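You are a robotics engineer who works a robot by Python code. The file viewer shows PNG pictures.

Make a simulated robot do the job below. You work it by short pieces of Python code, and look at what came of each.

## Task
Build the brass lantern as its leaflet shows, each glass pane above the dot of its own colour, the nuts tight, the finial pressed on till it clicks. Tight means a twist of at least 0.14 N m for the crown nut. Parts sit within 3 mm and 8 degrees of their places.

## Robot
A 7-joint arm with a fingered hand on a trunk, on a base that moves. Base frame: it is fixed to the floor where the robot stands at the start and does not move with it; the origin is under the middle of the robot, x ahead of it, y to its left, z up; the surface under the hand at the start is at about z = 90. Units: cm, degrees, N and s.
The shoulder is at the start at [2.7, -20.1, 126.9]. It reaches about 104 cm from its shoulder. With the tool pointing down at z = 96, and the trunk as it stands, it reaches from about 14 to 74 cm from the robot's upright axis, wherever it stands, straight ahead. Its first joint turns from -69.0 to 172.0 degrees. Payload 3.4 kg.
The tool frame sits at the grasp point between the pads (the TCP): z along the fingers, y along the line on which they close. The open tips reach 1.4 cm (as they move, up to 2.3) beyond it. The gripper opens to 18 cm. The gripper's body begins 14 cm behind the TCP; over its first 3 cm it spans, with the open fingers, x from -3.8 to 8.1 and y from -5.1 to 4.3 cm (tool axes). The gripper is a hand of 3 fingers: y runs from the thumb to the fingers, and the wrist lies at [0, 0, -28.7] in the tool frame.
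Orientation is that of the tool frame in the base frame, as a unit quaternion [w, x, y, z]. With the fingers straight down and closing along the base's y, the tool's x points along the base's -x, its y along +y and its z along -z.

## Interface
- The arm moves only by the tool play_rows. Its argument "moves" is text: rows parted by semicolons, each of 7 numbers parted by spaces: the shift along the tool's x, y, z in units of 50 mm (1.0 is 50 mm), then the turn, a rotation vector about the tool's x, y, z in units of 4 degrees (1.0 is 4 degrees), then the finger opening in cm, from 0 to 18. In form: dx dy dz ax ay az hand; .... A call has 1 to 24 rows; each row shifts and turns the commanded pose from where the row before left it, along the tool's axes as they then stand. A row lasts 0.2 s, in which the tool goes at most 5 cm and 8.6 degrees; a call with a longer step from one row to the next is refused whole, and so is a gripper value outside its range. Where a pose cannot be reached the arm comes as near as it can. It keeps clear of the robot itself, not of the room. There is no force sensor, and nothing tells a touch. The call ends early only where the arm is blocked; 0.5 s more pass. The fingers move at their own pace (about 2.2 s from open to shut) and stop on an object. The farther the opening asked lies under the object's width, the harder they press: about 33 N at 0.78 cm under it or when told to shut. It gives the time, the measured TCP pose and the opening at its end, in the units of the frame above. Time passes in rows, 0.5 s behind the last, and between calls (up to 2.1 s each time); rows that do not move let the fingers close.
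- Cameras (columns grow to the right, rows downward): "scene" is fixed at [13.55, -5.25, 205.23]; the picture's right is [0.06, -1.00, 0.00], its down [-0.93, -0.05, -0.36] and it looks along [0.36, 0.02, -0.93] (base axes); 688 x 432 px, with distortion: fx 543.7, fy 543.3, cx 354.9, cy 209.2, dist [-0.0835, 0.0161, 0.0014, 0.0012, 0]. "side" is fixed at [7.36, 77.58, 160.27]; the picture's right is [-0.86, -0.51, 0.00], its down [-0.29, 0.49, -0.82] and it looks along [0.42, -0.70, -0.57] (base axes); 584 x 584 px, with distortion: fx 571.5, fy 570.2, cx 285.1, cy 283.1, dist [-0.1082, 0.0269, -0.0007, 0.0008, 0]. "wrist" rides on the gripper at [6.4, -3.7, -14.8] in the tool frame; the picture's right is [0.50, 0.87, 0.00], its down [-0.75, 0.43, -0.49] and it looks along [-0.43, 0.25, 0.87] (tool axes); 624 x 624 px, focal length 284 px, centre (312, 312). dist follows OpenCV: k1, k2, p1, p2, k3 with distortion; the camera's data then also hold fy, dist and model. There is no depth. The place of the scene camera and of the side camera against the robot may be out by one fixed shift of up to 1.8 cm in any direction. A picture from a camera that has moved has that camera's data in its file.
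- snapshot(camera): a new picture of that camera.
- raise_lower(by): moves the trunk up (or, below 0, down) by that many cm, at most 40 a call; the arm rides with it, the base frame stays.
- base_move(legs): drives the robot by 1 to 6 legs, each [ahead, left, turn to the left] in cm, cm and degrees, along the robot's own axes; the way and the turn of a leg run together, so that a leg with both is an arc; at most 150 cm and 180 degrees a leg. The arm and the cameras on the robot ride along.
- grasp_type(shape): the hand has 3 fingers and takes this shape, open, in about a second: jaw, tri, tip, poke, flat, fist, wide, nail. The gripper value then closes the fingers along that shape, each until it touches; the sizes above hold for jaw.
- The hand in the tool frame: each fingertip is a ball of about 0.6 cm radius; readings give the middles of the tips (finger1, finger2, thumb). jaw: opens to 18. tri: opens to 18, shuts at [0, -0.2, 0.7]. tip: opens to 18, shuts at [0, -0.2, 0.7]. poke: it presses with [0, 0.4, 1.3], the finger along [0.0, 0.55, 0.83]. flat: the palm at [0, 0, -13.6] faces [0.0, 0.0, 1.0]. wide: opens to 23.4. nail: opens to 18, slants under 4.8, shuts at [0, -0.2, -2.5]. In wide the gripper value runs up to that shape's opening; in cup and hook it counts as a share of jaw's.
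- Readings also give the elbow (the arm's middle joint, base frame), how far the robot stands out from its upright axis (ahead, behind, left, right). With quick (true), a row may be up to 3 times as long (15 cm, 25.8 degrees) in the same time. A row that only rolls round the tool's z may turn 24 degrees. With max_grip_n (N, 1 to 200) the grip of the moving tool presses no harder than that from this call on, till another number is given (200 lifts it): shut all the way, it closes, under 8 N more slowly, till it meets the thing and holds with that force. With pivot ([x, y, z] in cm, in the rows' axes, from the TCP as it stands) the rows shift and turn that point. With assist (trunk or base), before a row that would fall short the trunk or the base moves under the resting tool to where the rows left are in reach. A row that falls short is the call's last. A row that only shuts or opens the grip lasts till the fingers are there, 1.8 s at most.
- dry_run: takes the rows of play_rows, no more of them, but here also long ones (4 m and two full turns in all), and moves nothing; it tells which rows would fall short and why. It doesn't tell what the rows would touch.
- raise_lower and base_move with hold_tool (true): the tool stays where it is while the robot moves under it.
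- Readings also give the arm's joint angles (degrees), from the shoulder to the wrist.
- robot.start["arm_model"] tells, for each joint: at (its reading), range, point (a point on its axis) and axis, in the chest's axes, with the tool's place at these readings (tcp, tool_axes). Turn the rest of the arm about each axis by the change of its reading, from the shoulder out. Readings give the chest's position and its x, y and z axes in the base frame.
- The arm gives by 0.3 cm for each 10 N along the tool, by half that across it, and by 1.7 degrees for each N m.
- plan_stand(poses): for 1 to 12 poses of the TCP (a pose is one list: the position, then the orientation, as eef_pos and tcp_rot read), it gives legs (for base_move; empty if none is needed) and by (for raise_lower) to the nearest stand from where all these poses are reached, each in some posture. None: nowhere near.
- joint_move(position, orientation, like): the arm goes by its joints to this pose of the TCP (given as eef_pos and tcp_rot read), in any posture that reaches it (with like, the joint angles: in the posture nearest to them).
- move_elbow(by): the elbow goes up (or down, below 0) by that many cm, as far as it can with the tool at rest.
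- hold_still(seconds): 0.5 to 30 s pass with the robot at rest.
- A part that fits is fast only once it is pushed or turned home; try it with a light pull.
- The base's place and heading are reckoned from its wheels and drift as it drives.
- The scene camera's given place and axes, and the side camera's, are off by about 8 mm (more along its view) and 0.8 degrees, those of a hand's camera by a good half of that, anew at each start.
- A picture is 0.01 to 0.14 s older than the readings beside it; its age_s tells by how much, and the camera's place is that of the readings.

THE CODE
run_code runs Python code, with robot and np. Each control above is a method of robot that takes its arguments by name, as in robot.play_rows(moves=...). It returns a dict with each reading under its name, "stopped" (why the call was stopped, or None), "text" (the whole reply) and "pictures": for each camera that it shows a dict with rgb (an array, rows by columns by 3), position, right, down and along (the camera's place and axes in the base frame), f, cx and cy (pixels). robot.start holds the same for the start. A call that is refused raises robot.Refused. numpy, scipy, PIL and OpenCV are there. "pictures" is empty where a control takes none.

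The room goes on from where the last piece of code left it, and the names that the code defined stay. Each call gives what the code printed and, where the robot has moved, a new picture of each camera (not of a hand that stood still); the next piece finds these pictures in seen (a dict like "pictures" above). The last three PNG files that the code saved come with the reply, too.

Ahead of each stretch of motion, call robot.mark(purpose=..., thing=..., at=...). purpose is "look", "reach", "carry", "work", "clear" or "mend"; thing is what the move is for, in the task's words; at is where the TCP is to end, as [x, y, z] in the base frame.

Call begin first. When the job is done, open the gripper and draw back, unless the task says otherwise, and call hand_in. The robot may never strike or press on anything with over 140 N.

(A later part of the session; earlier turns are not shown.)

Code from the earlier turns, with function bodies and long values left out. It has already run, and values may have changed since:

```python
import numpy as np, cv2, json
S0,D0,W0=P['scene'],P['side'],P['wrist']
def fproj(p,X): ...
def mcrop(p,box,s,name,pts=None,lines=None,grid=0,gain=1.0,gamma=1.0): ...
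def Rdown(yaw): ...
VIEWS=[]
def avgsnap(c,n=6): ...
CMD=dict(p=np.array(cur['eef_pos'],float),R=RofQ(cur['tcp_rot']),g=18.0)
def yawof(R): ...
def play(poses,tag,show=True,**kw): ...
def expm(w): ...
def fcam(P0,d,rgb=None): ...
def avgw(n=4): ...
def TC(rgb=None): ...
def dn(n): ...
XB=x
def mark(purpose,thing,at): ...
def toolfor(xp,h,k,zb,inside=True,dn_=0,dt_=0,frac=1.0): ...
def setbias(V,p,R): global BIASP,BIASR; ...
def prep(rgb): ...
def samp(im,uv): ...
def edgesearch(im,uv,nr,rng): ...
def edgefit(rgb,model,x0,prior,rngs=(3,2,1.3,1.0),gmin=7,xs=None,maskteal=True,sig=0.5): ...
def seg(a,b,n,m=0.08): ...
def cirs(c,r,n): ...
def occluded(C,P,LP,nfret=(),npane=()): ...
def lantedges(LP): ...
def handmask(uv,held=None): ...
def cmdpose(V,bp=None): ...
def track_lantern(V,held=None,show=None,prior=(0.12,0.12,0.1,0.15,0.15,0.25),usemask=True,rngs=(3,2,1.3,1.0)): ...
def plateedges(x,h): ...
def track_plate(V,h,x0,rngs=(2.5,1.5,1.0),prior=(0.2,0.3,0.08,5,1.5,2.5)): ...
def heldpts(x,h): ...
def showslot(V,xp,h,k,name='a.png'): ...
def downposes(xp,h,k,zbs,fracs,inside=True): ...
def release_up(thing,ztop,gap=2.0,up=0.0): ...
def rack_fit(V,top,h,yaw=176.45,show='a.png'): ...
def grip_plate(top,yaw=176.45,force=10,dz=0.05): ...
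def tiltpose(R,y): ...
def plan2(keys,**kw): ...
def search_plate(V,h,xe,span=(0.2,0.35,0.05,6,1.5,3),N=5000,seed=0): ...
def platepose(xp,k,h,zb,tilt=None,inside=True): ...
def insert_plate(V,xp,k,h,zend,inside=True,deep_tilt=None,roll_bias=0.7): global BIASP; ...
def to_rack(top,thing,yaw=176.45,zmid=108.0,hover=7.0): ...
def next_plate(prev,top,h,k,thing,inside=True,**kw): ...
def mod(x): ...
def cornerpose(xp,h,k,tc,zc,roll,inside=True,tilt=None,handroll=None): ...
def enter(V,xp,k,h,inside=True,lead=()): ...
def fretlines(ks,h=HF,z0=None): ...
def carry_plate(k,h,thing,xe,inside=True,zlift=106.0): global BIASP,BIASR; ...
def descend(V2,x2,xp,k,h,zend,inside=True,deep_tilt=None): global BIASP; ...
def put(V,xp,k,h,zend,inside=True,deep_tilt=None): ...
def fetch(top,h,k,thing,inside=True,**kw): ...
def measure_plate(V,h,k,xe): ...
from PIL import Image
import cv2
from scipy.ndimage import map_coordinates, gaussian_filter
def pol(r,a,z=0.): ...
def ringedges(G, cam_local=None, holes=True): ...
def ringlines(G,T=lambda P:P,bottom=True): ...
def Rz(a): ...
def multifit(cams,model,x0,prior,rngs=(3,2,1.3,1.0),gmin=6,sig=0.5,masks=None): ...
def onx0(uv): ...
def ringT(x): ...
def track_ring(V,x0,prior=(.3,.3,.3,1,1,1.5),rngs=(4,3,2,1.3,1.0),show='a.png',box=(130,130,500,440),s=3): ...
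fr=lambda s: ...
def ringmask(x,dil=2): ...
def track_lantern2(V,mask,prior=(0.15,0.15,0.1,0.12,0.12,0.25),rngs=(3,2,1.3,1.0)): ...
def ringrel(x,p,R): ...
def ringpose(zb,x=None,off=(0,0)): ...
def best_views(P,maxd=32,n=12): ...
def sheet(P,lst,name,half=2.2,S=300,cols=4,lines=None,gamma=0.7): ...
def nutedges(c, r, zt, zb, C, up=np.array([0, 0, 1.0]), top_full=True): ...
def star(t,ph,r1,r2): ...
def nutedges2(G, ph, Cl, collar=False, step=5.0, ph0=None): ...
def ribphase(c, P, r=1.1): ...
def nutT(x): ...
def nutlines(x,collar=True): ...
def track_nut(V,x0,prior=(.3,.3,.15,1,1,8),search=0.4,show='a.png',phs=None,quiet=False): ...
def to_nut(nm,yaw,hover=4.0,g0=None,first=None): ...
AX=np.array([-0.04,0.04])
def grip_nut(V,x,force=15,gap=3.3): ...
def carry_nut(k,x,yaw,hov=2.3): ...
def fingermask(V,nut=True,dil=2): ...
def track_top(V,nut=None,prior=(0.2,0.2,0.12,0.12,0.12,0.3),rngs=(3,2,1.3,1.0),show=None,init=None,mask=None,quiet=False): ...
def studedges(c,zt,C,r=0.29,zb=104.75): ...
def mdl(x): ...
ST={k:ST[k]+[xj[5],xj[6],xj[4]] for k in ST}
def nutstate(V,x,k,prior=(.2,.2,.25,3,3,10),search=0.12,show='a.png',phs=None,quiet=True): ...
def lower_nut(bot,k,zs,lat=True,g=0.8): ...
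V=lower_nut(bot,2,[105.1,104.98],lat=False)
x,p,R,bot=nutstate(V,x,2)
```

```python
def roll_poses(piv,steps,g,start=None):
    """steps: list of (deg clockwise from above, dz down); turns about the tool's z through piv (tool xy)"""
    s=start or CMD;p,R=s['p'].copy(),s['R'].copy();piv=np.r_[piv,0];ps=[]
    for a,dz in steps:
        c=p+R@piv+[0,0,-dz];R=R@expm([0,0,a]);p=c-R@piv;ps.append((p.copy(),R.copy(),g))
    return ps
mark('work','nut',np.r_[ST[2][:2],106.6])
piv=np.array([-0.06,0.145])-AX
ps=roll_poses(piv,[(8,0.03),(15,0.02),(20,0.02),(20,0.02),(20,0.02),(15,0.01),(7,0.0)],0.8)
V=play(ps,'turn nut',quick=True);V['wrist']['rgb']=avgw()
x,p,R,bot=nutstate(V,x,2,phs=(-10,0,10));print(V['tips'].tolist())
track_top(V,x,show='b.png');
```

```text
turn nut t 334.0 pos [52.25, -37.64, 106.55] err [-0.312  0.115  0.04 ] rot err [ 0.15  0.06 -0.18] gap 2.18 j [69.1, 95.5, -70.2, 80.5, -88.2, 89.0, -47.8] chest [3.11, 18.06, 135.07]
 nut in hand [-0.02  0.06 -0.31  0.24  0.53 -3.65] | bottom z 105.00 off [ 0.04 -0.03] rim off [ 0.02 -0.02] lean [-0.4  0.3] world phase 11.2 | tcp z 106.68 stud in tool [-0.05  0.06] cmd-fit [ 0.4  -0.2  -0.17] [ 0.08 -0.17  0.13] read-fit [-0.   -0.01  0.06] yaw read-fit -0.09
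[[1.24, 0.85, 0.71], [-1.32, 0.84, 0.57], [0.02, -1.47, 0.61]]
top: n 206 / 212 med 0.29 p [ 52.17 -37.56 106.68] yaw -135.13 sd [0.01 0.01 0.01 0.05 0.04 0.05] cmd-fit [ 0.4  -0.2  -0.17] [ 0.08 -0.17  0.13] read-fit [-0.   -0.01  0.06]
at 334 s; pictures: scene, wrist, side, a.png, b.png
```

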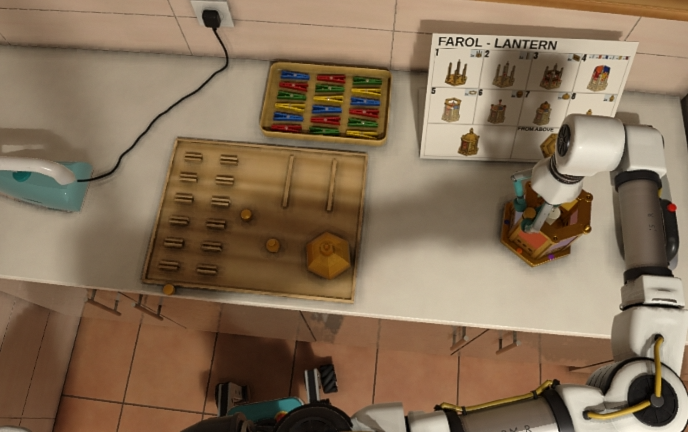

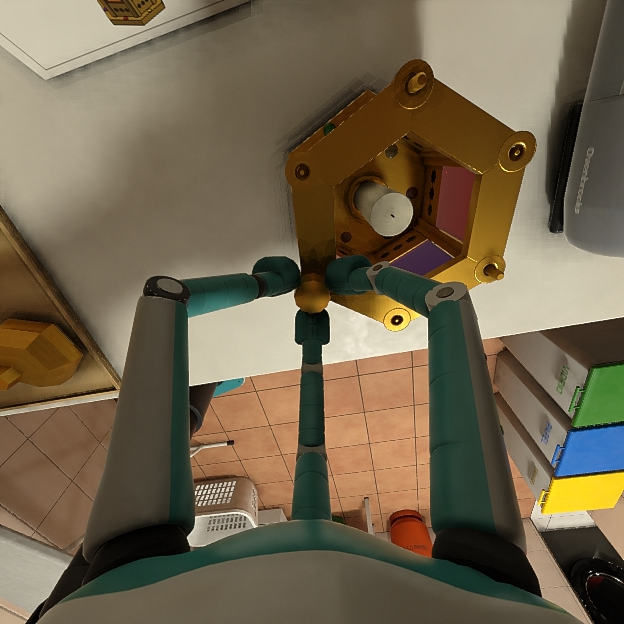

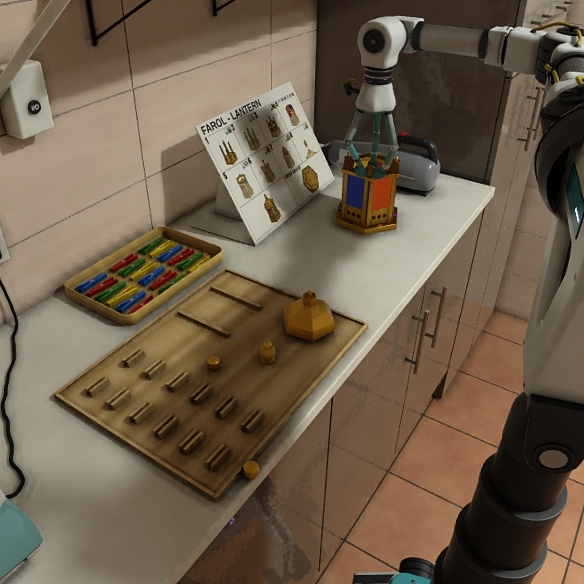

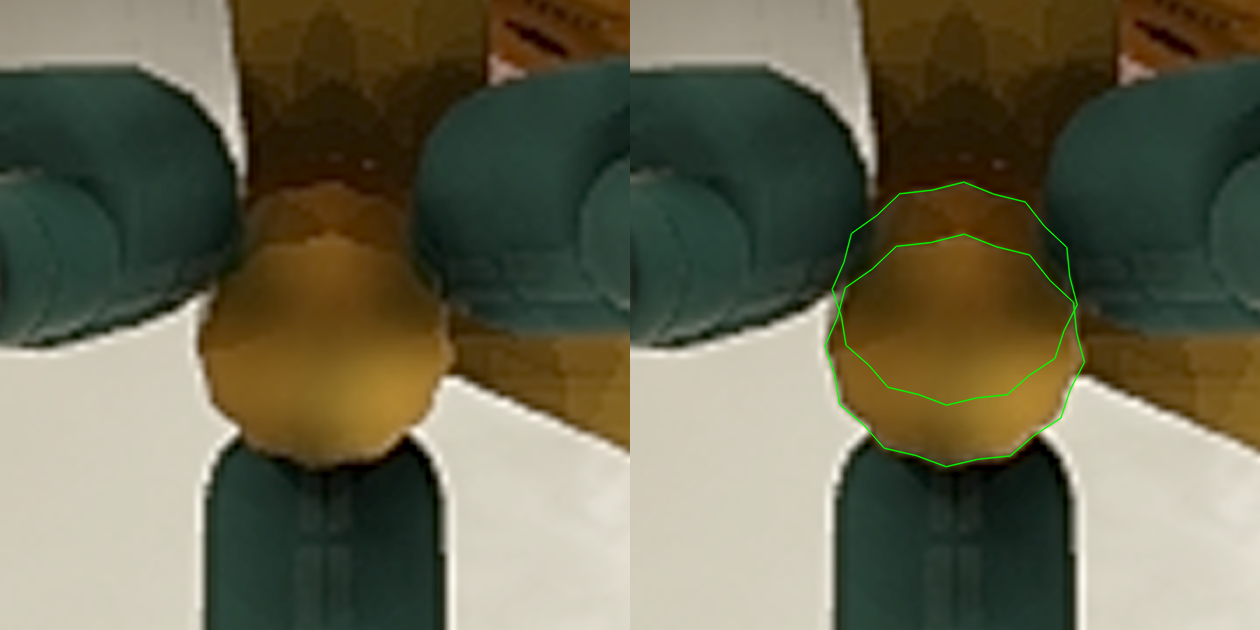

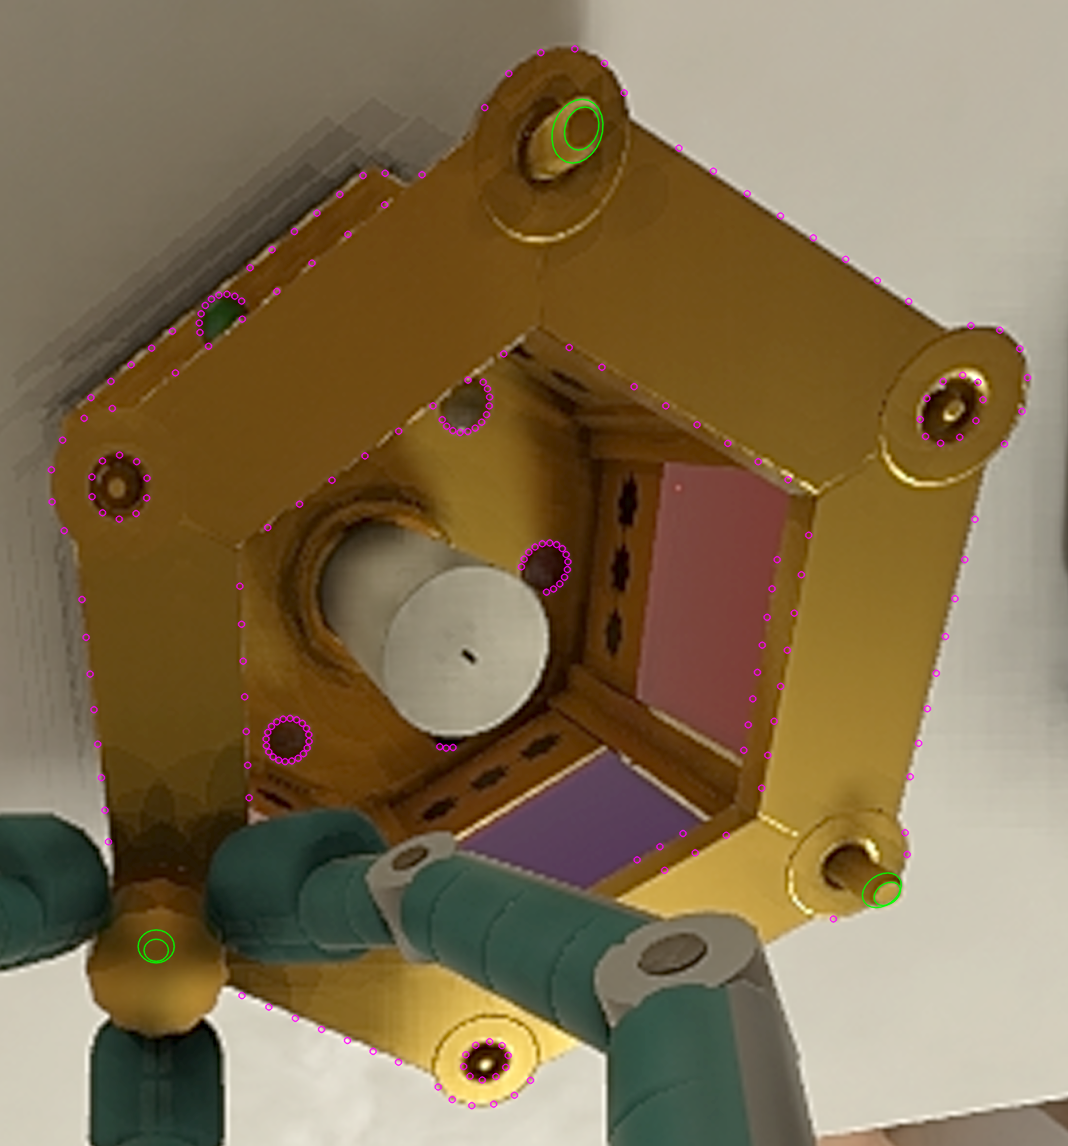

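```python
def nuttop(V,S=240,half=1.25,world=True,n=None):
    x=V['nut'];T,R=nutT(x);c=TC(V['wrist']['rgb'])
    u,v=np.meshgrid(np.linspace(-half,half,S),np.linspace(half,-half,S));r=np.hypot(u,v)
    Q=np.c_[u.ravel(),v.ravel(),(0.28*np.clip(1-(r/1.1)**2,0,1)).ravel()]
    uv=fproj(c,T(Q)).reshape(S,S,2).astype(np.float32)
    return cv2.remap(c['rgb'].astype(np.float32),uv[...,0],uv[...,1],cv2.INTER_CUBIC),r
def hp(im,r,s=22):
    g=np.log(im.sum(2)+30);m=(r<0.97).astype(float);lp=gaussian_filter(g*m,s)/(gaussian_filter(m,s)+1e-6);return (g-lp)*m
V['wrist']['rgb']=avgw(24)
Vn2=V;ims=[];i2=[]
for Vv in (VIEWS[-5],VIEWS[-3],VIEWS[-2],V):
    im,r=nuttop(Vv,300);ims.append(np.clip(255*(im.clip(0,255)/255)**0.7,0,255).astype(np.uint8));i2.append(np.repeat(np.clip(128+hp(im,r,14)*3000,0,255).astype(np.uint8)[...,None],3,2))
Image.fromarray(np.vstack([np.hstack(ims),np.hstack(i2)])).save('a.png')
side=fcam(D0,XB[12:18],avgsnap('side',16)['rgb'])
uv=fproj(side,ST[2][None])[0];mcrop(side,(uv[0]-20,uv[1]-18,uv[0]+20,uv[1]+18),26,'b.png',gamma=0.6)
mcrop(TC(V['wrist']['rgb']),(282,255,342,320),16,'c.png',gamma=0.5)
```

```text
side diff 0.8232059642209295
at 334 s; pictures: a.png, b.png, c.png
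```

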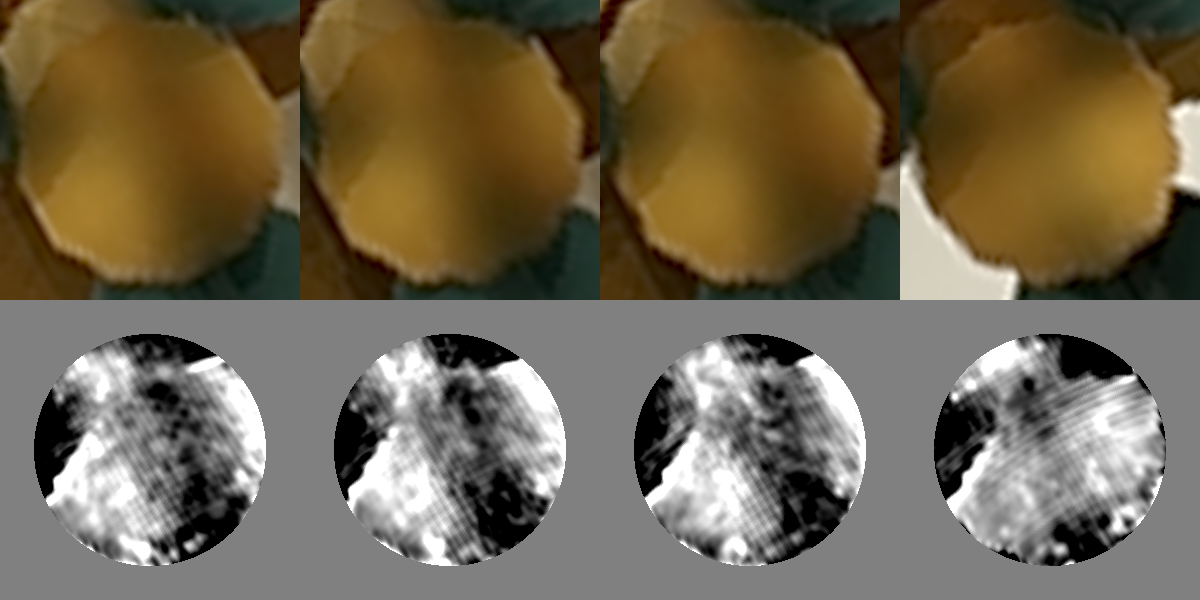

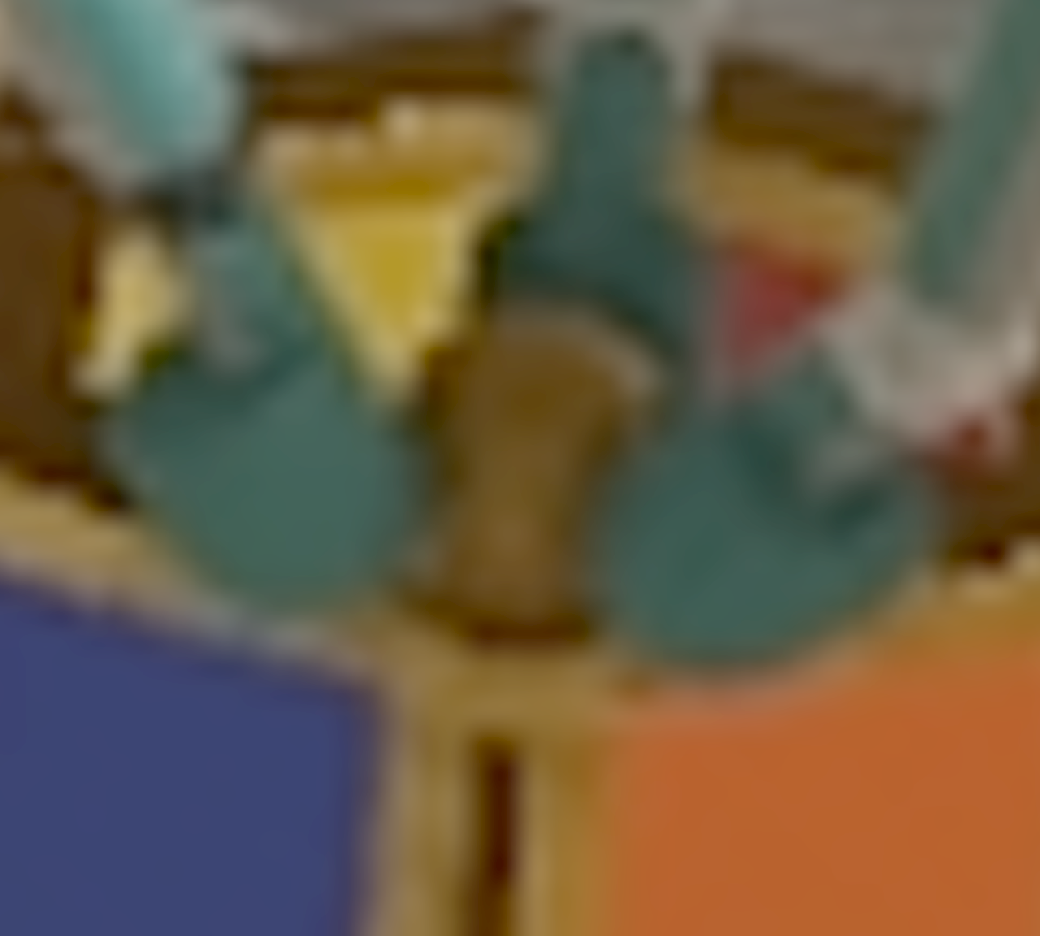

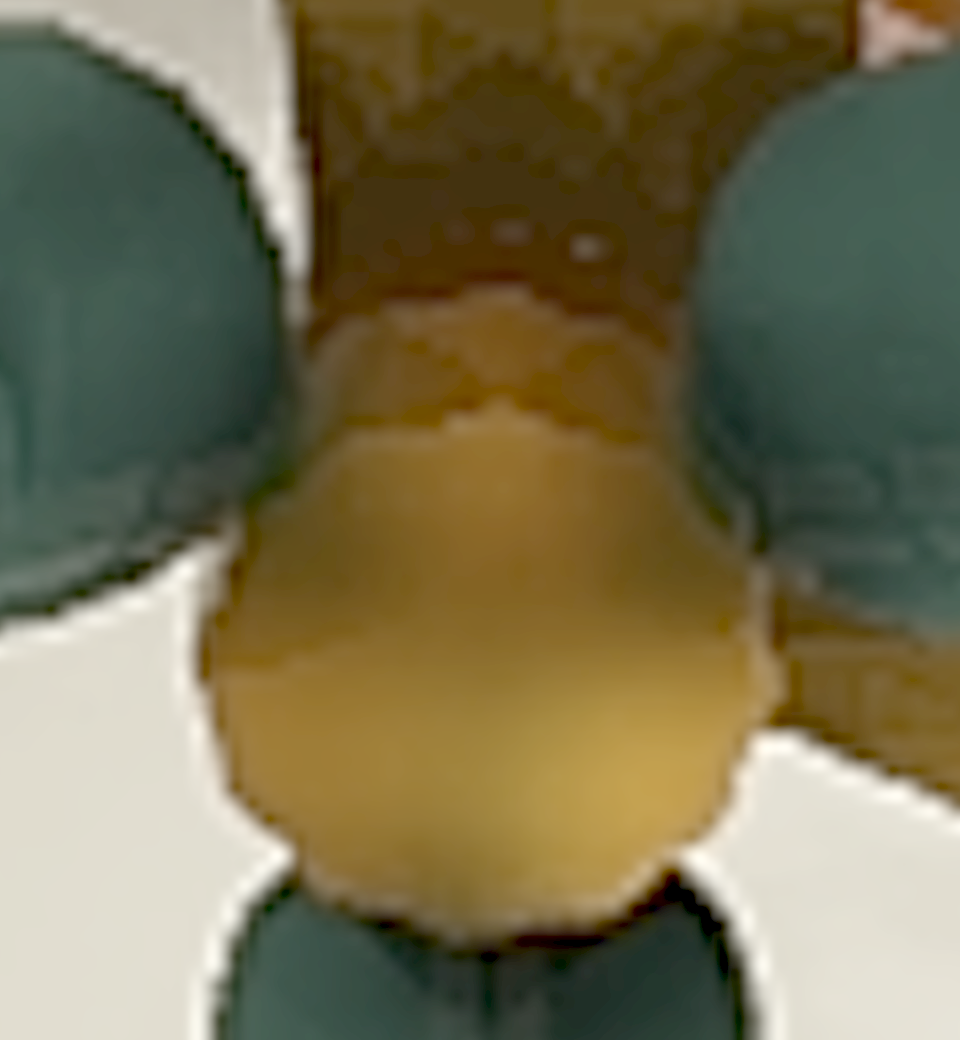

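```python
def lantern_world(V):
    # lantern's turn against the room, from the fit and the commanded pose
    p,R=V['fit'];return (yawof(V['cmd']['R'])-yawof(R)+180)%360-180
def stroke(V,k,steps,force=None,tag='turn nut',hold=0,g=0.8,recentre=True):
    p,R=V['fit'];x=V['nut']
    sx=(R.T@(np.r_[ST[k][:2],p[2]-0.7]-p))[:2];piv=(sx+x[:2])/2-AX
    ps=[(CMD['p'].copy(),CMD['R'].copy(),g)]*hold+roll_poses(piv,steps,g)
    kw={} if force is None else dict(max_grip_n=force)
    if max(abs(s[0]) for s in steps)>8.5: kw['quick']=True
    V2=play(ps,tag,**kw);V2['wrist']['rgb']=avgw(6)
    x2,p,R,bot=nutstate(V2,x,k,phs=(-10,0,10))
    print(' turned %.0f, slip mod 30: %.1f'%(sum(s[0] for s in steps),(x2[5]-x[5]+5)%30-5),'tips',V2['tips'].tolist())
    return V2
V=stroke(V,2,[(6,0),(8,0),(8,0)],force=15,hold=1)
```

```text
turn nut t 335.4 pos [52.27, -37.63, 106.52] err [-0.297  0.128  0.01 ] rot err [0.03 0.25 0.  ] gap 2.14 j [68.1, 95.4, -69.3, 80.4, -88.1, 89.1, -26.1] chest [3.11, 18.0, 135.07]
 nut in hand [-0.04  0.07 -0.25  0.37  0.43 -2.11] | bottom z 104.93 off [0.01 0.01] rim off [0.   0.02] lean [-0.1  0.2] world phase 21.0 | tcp z 106.67 stud in tool [-0.02  0.08] cmd-fit [ 0.39 -0.21 -0.16] [-0.02 -0.38 -0.11] read-fit [-0.02  0.07  0.04] yaw read-fit -0.05
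 turned 22, slip mod 30: 1.5 tips [[1.18, 0.79, 0.64], [-1.14, 0.79, 0.56], [0.03, -1.44, 0.67]]
at 335 s; pictures: scene, wrist, side, a.png
```

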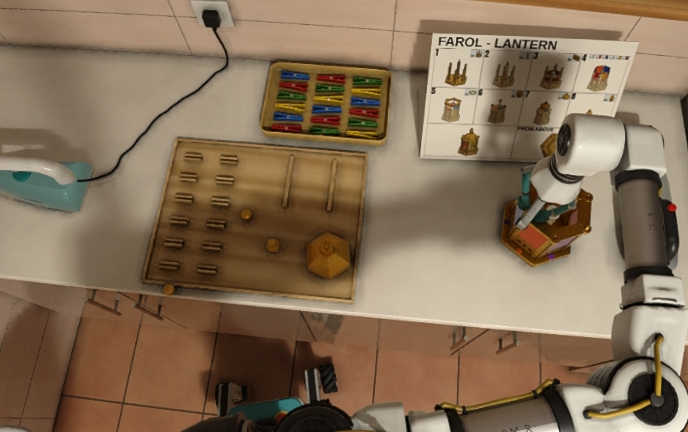

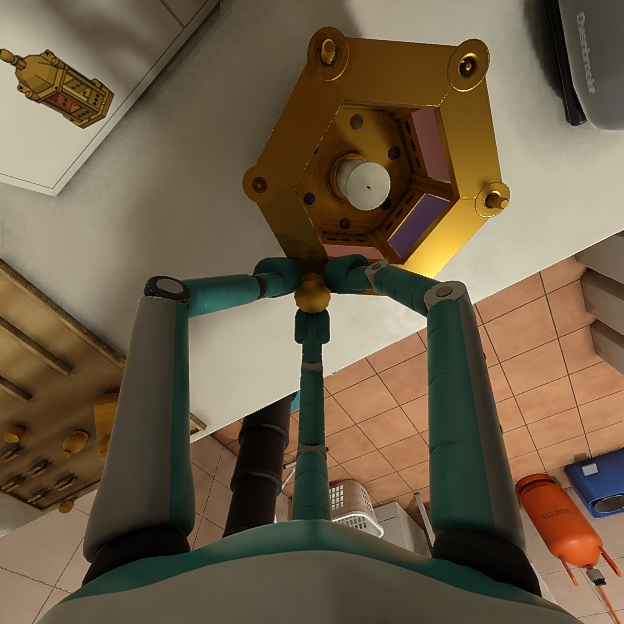

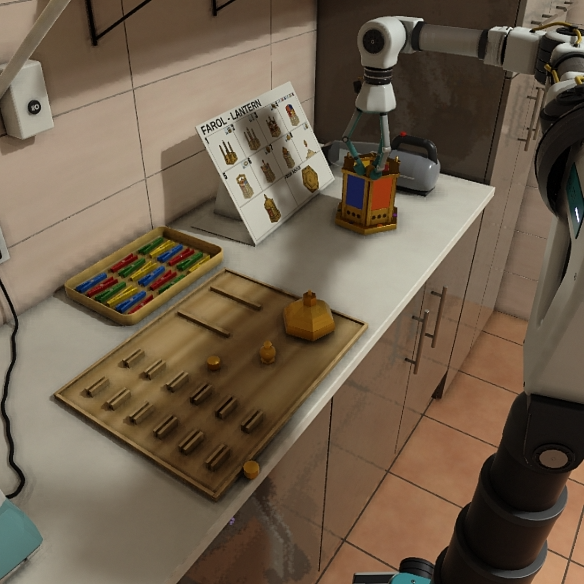

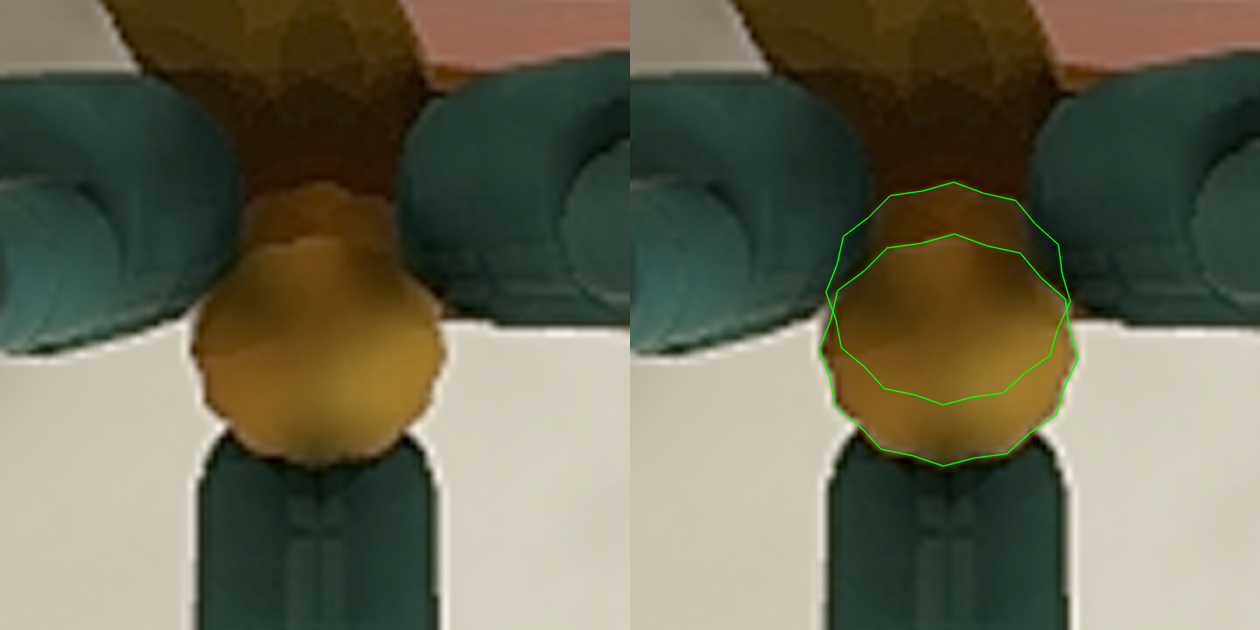

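```python
TURN=[127]
for i in range(2):
    x_=V['nut'][5]
    V=stroke(V,2,[(12,0),(20,0.01),(20,0.01),(15,0.0),(8,0)],force=9);TURN.append(75)
    sl=(V['nut'][5]-x_+5)%30-5;lw=lantern_world(V);print('lantern turn %.2f'%lw)
    if sl>9 or abs(lw)>0.8: break
```

```text
turn nut t 337.0 pos [52.25, -37.64, 106.54] err [-0.321  0.165  0.05 ] rot err [ 0.   -0.   -0.08] gap 2.13 j [64.5, 95.8, -66.3, 80.7, -87.5, 88.3, 49.0] chest [3.11, 18.02, 135.07]
 nut in hand [-0.04  0.01 -0.18  0.89 -0.21 -1.64] | bottom z 104.92 off [-0.05 -0.  ] rim off [-0.09  0.01] lean [-1.1  0.5] world phase 6.4 | tcp z 106.73 stud in tool [-0.1  -0.05] cmd-fit [ 0.59 -0.22 -0.24] [-0.1   0.36 -0.08] read-fit [ 0.24 -0.01 -0.06] yaw read-fit -0.09
 turned 75, slip mod 30: 0.5 tips [[1.35, 0.74, 0.59], [-1.28, 0.69, 0.62], [-0.01, -1.46, 0.6]]
lantern turn -0.08
turn nut t 338.6 pos [52.23, -37.48, 106.62] err [-0.409  0.287  0.15 ] rot err [-0.04 -0.11 -0.2 ] gap 2.15 j [61.1, 95.9, -63.4, 80.7, -87.2, 87.9, 124.2] chest [3.11, 18.05, 135.07]
 nut in hand [-0.04 -0.08 -0.27  0.81  0.3  -1.37] | bottom z 104.90 off [-0.05 -0.03] rim off [-0.04 -0.01] lean [0.4 0.6] world phase 21.5 | tcp z 106.63 stud in tool [-0.06 -0.05] cmd-fit [ 0.57 -0.28 -0.16] [0.1  0.35 0.12] read-fit [0.17 0.   0.03] yaw read-fit -0.01
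 turned 75, slip mod 30: 0.3 tips [[1.33, 0.62, 0.67], [-1.27, 0.58, 0.63], [0.07, -1.47, 0.67]]
lantern turn 0.12
at 339 s; pictures: scene, wrist, side, a.png
```

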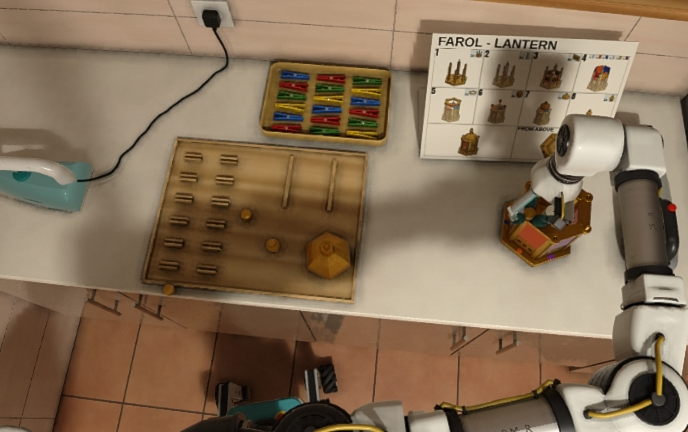

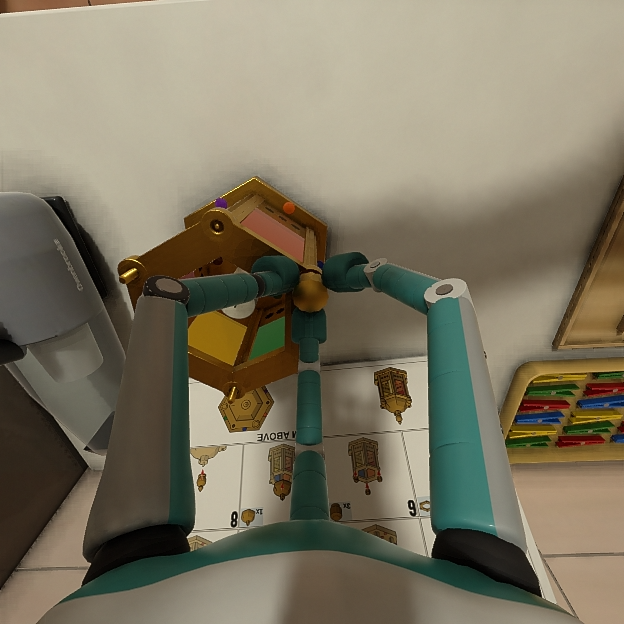

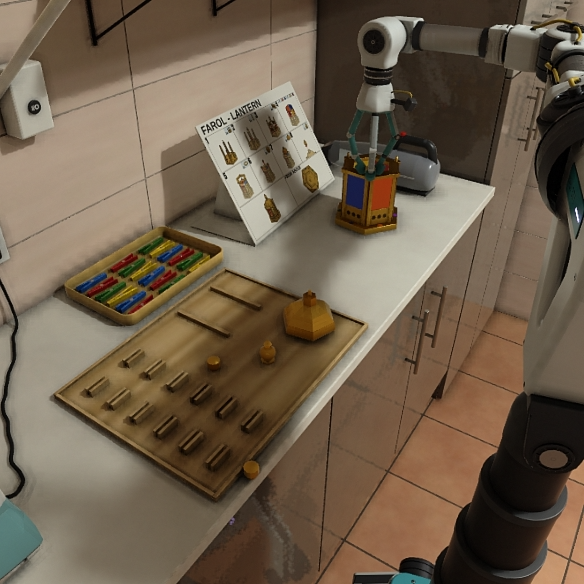

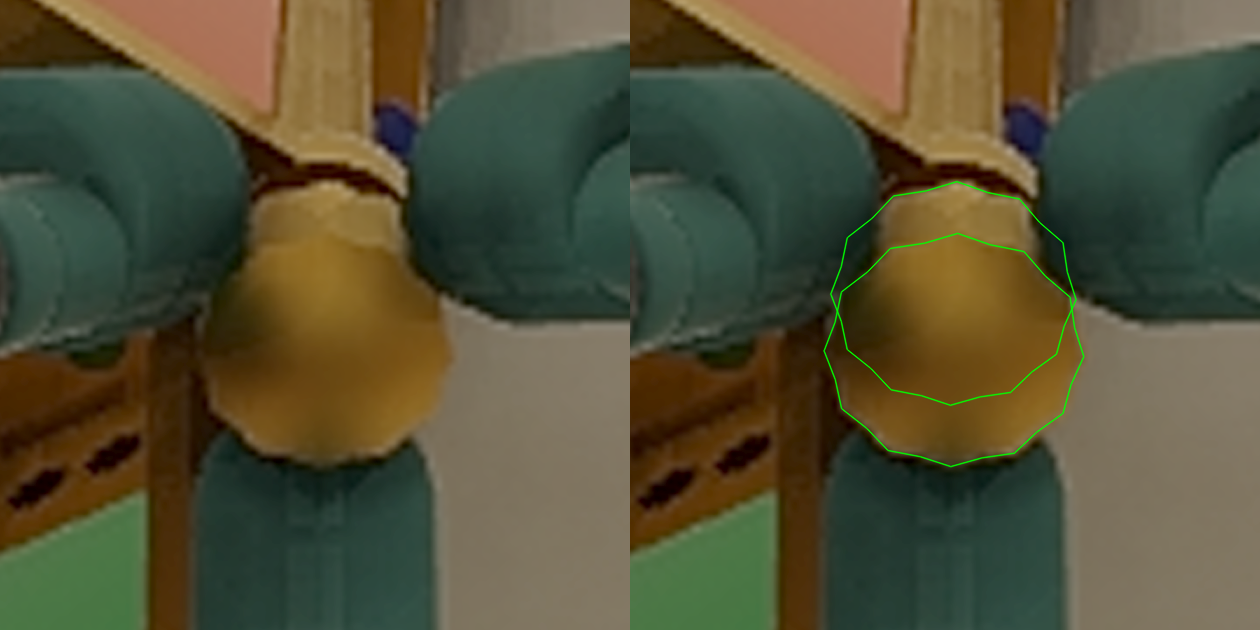

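```python
AX=np.array([-0.10,0.0]);BS=np.array([0.49,-0.27,-0.18])
def rewind(k,zrim,yaw_to=332.,pre=(),gap=3.4,force=9,g0=0.8):
    ps=roll_poses(np.zeros(2),pre,g0) if len(pre) else []
    p,R=(ps[-1][0],ps[-1][1]) if ps else (CMD['p'].copy(),CMD['R'].copy())
    y=CMD['yaw']-sum(s[0] for s in pre)
    ps.append((p,R,gap))
    tgt=np.r_[ST[k][:2],zrim+0.05]+BS;tot=yaw_to-y
    n=int(np.ceil(tot/24.5))+1;w=np.r_[0.55,np.ones(n-2),0.45];w=np.cumsum(w)/w.sum()
    for a in w: ps.append((p+(tgt-p)*min(1,a*3),Rdown(y+tot*a),gap))
    ps.append((tgt,Rdown(yaw_to),gap-0.4))
    ps.append((tgt,Rdown(yaw_to),g0))
    V=play(ps,'regrip',quick=True,max_grip_n=force);V['wrist']['rgb']=avgw(6)
    x,p,R,bot=nutstate(V,np.r_[AX,0.05,0,0,15],k,search=0.25,phs=(-10,0,10));print(V['tips'].tolist())
    return V
def stroke(V,k,steps,force=None,tag='turn nut',hold=0,g=0.8,piv=(0,0)):
    x=V['nut']
    ps=[(CMD['p'].copy(),CMD['R'].copy(),g)]*hold+roll_poses(np.array(piv,float),steps,g)
    kw={} if force is None else dict(max_grip_n=force)
    if max(abs(s[0]) for s in steps)>8.5 and (any(s[1] for s in steps) or np.any(piv)): kw['quick']=True
    V2=play(ps,tag,**kw);V2['wrist']['rgb']=avgw(6)
    x2,p,R,bot=nutstate(V2,x,k,phs=(-10,0,10));V2['slip']=(x2[5]-x[5]+5)%30-5
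    print(' turned %.0f, slip mod 30: %.1f'%(sum(s[0] for s in steps),V2['slip']),'lantern turn %.2f'%lantern_world(V2),'tips',V2['tips'].tolist())
    return V2
print(CMD['yaw'],V['nut'][5]+CMD['yaw'])
V=rewind(2,106.88,pre=[(12,0),(16,0),(10,0)]);TURN.append(38)
```

```text
53.000007612393034 51.63011168870475
regrip t 344.2 pos [52.19, -37.72, 106.8] err [-0.391  0.115  0.05 ] rot err [-0.14 -0.22 -0.15] gap 2.34 j [59.3, 96.1, -61.3, 80.8, -87.1, 88.2, -154.8] chest [3.15, 18.04, 134.97]
 nut in hand [-0.06 -0.04 -0.08  1.09  0.42 14.45] | bottom z 104.94 off [-0.05  0.07] rim off [-0.03  0.05] lean [ 0.6 -0.5] world phase 16.4 | tcp z 106.86 stud in tool [-0.09  0.  ] cmd-fit [ 0.45 -0.36 -0.11] [0.39 0.15 0.07] read-fit [ 0.21 -0.03 -0.04] yaw read-fit 0.01
[[1.25, 0.84, 0.52], [-1.11, 0.77, 0.57], [-0.08, -1.64, 0.65]]
at 344 s; pictures: scene, wrist, side, a.png
```

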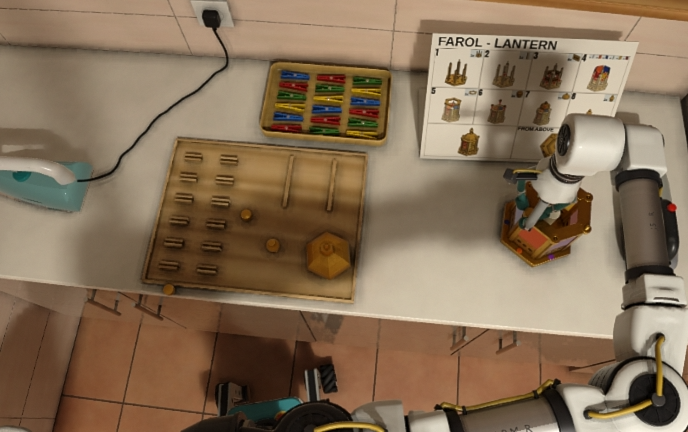

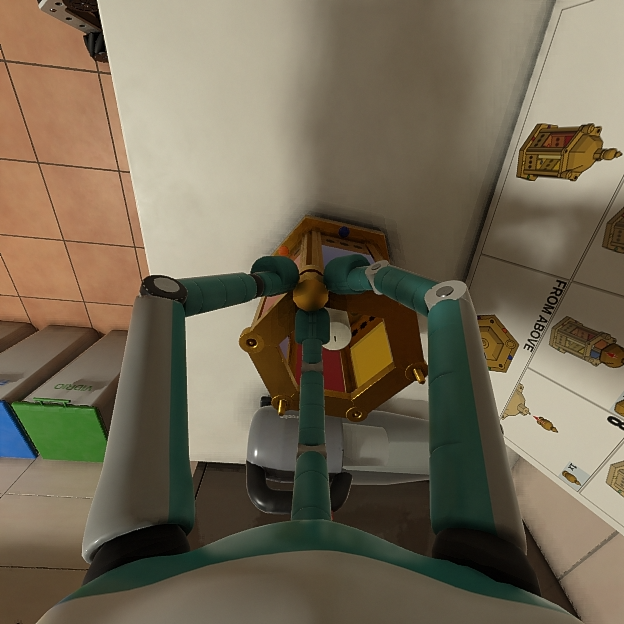

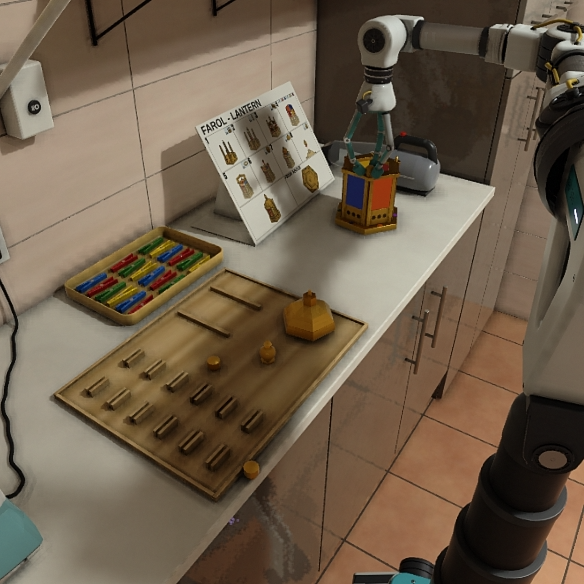

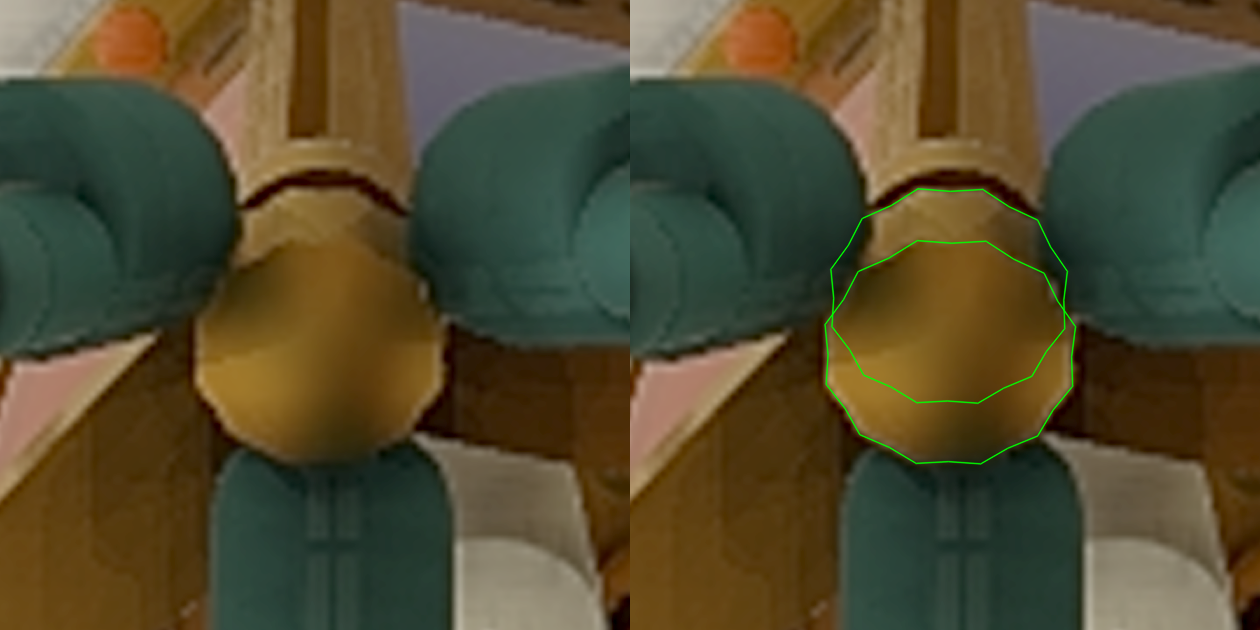

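```python
def spin(V,k,nmax=7,steps=((14,0),(20,0),(11,0))):
    for i in range(nmax):
        if V['j'][6]+sum(s[0] for s in steps)>166: print('end of wrist');break
        V=stroke(V,k,list(steps));TURN.append(sum(s[0] for s in steps))
        if V['slip']>4 or V['slip']<-3 or abs(lantern_world(V))>0.8: print('resistance');break
    print('total',sum(TURN));return V
V=spin(V,2)
```

```text
turn nut t 345.3 pos [52.2, -37.75, 106.8] err [-0.381  0.085  0.05 ] rot err [-0.1  -0.13 -0.2 ] gap 2.33 j [57.5, 96.3, -59.8, 80.8, -86.7, 87.9, -109.7] chest [3.11, 17.99, 134.97]
 nut in hand [-0.08 -0.01 -0.04  1.25 -0.56 24.48] | bottom z 104.89 off [0.03 0.03] rim off [0.06 0.  ] lean [ 1.  -0.7] world phase 11.3 | tcp z 106.85 stud in tool [-0.14 -0.03] cmd-fit [ 0.34 -0.28 -0.1 ] [ 0.35 -0.08  0.22] read-fit [-0.02 -0.02  0.  ] yaw read-fit -0.07
 turned 45, slip mod 30: 10.0 lantern turn 0.22 tips [[1.31, 0.61, 0.64], [-1.26, 0.7, 0.6], [-0.02, -1.54, 0.63]]
resistance
total 360
at 345 s; pictures: scene, wrist, side, a.png
```

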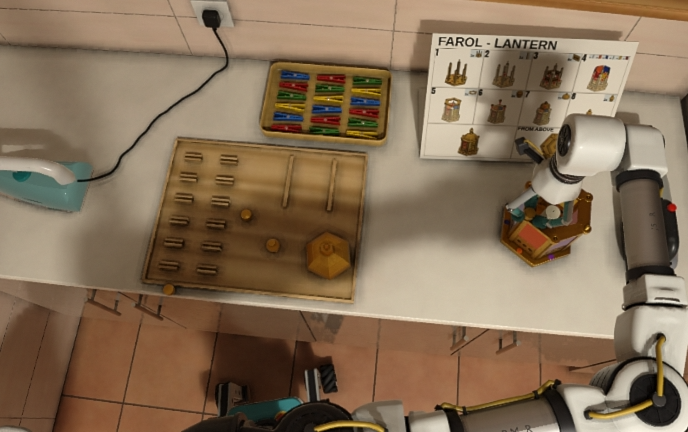

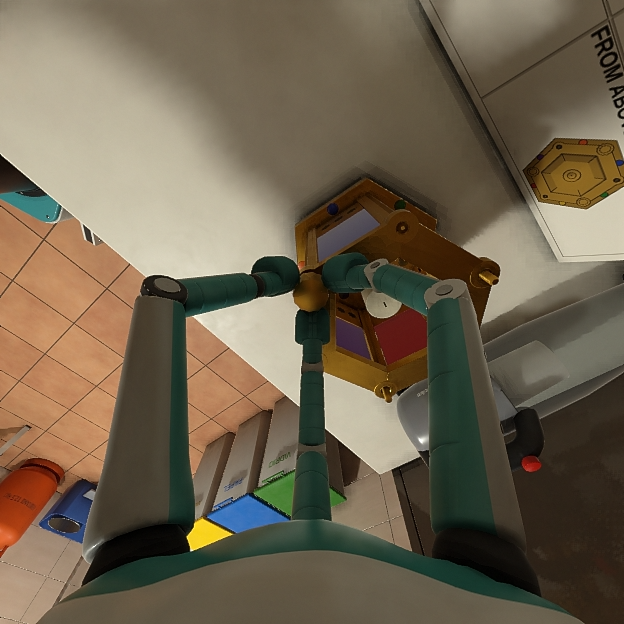

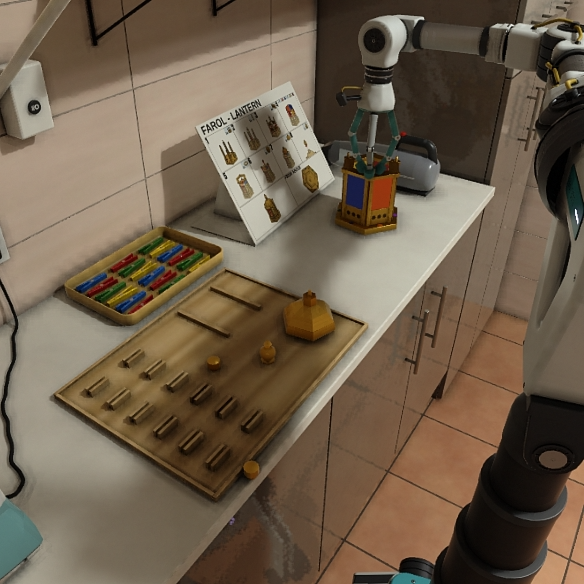

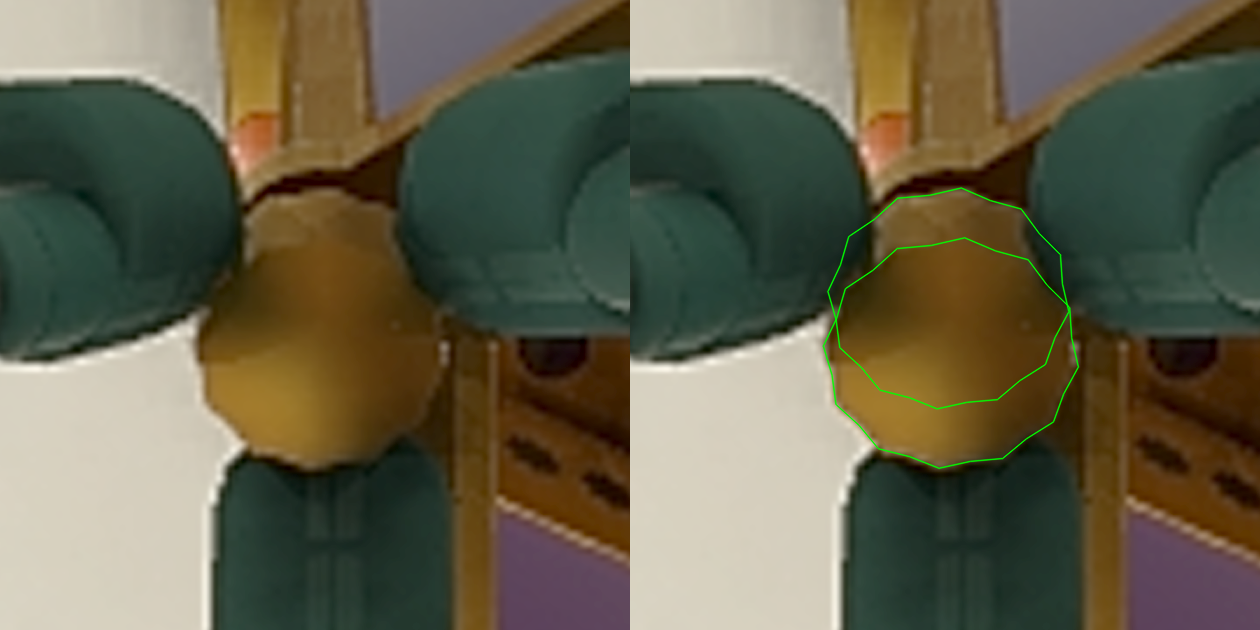

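```python
V=stroke(V,2,[(11,0),(11,0)]);TURN.append(22)
if V['slip']<4 and abs(lantern_world(V))<0.8: V=spin(V,2)
```

```text
turn nut t 346.2 pos [52.19, -37.74, 106.8] err [-0.391  0.095  0.05 ] rot err [ 0.01  0.11 -0.27] gap 2.28 j [56.6, 96.1, -58.9, 80.6, -86.7, 88.1, -87.7] chest [3.1, 18.02, 134.91]
 nut in hand [-0.11  0.01 -0.03  0.86  0.52 21.96] | bottom z 104.89 off [0.03 0.03] rim off [0.01 0.01] lean [-0.4 -0.6] world phase 16.8 | tcp z 106.86 stud in tool [-0.12  0.02] cmd-fit [ 0.37 -0.28 -0.11] [ 0.24 -0.21  0.18] read-fit [-0.03 -0.09 -0.01] yaw read-fit -0.16
 turned 22, slip mod 30: -2.5 lantern turn 0.18 tips [[1.18, 0.84, 0.59], [-1.26, 0.7, 0.6], [-0.02, -1.54, 0.63]]
turn nut t 347.5 pos [52.17, -37.74, 106.8] err [-0.411  0.095  0.05 ] rot err [-0.2  -0.16 -0.21] gap 2.26 j [54.8, 96.4, -57.5, 80.8, -86.4, 87.7, -42.7] chest [3.08, 18.03, 134.91]
 nut in hand [-0.11  0.04  0.04 -0.09  0.23 24.5 ] | bottom z 104.83 off [-0.01 -0.  ] rim off [-0.01  0.01] lean [0.  0.4] world phase 4.4 | tcp z 106.88 stud in tool [-0.1   0.04] cmd-fit [ 0.4  -0.22 -0.13] [ 0.19 -0.09  0.1 ] read-fit [ 0.   -0.03  0.05] yaw read-fit -0.05
 turned 45, slip mod 30: 2.5 lantern turn 0.10 tips [[1.18, 0.84, 0.59], [-1.26, 0.7, 0.6], [-0.02, -1.54, 0.63]]
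turn nut t 348.7 pos [52.16, -37.71, 106.81] err [-0.421  0.125  0.06 ] rot err [-0.01 -0.16 -0.11] gap 2.26 j [53.0, 96.7, -56.1, 80.9, -85.9, 87.2, 2.2] chest [3.08, 18.05, 134.91]
 nut in hand [-0.06  0.06  0.09  0.19  0.01 27.47] | bottom z 104.80 off [0.01 0.01] rim off [-0.    0.01] lean [-0.3  0. ] world phase 22.4 | tcp z 106.89 stud in tool [-0.05  0.05] cmd-fit [ 0.44 -0.22 -0.14] [-0.01  0.06  0.12] read-fit [ 0.12 -0.05 -0.09] yaw read-fit -0.08
 turned 45, slip mod 30: 3.0 lantern turn 0.12 tips [[1.26, 0.66, 0.75], [-1.17, 0.88, 0.62], [-0.02, -1.54, 0.63]]
turn nut t 349.9 pos [52.15, -37.73, 106.8] err [-0.431  0.105  0.05 ] rot err [ 0.   -0.   -0.12] gap 2.24 j [53.1, 96.5, -55.7, 80.6, -86.0, 87.9, 46.9] chest [3.16, 17.99, 134.59]
 nut in hand [-0.07  0.06  0.09  0.51 -0.15 24.85] | bottom z 104.81 off [-0.04  0.01] rim off [-0.07  0.02] lean [-0.7  0.2] world phase 4.9 | tcp z 106.90 stud in tool [-0.11  0.  ] cmd-fit [ 0.58 -0.19 -0.15] [-0.12  0.23 -0.05] read-fit [ 0.25  0.05 -0.08] yaw read-fit -0.23
 turned 45, slip mod 30: -2.6 lantern turn -0.05 tips [[1.25, 0.85, 0.68], [-1.16, 0.86, 0.54], [-0.02, -1.54, 0.63]]
turn nut t 350.9 pos [52.15, -37.73, 106.79] err [-0.431  0.105  0.04 ] rot err [-0.33  0.24 -0.16] gap 2.24 j [51.3, 96.5, -54.1, 80.6, -86.1, 87.8, 92.0] chest [3.16, 18.01, 134.59]
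 nut in hand [-0.03  0.03  0.01  1.12 -0.4  24.32] | bottom z 104.88 off [-0.05 -0.05] rim off [-0.06 -0.01] lean [-0.4  1.4] world phase 19.3 | tcp z 106.88 stud in tool [-0.09  0.04] cmd-fit [ 0.58 -0.24 -0.13] [ 0.24  0.11 -0.03] read-fit [ 0.18  0.01 -0.06] yaw read-fit -0.10
 turned 45, slip mod 30: -0.5 lantern turn -0.03 tips [[1.25, 0.85, 0.68], [-1.16, 0.86, 0.54], [-0.02, -1.54, 0.63]]
turn nut t 352.1 pos [52.18, -37.72, 106.79] err [-0.401  0.115  0.04 ] rot err [-0.06  0.15 -0.16] gap 2.2 j [49.5, 96.8, -52.8, 80.6, -85.5, 87.3, 136.9] chest [3.18, 18.01, 134.59]
 nut in hand [-0.02 -0.01  0.03  1.07  0.27 26.88] | bottom z 104.79 off [-0.07 -0.01] rim off [-0.04  0.01] lean [0.8 0.7] world phase 6.8 | tcp z 106.82 stud in tool [-0.05  0.01] cmd-fit [ 0.54 -0.3  -0.07] [0.2  0.24 0.04] read-fit [ 0.16 -0.15  0.03] yaw read-fit -0.05
 turned 45, slip mod 30: 2.6 lantern turn 0.04 tips [[1.16, 0.8, 0.72], [-1.16, 0.86, 0.54], [-0.02, -1.54, 0.63]]
end of wrist
total 607
at 352 s; pictures: scene, wrist, side, a.png
```

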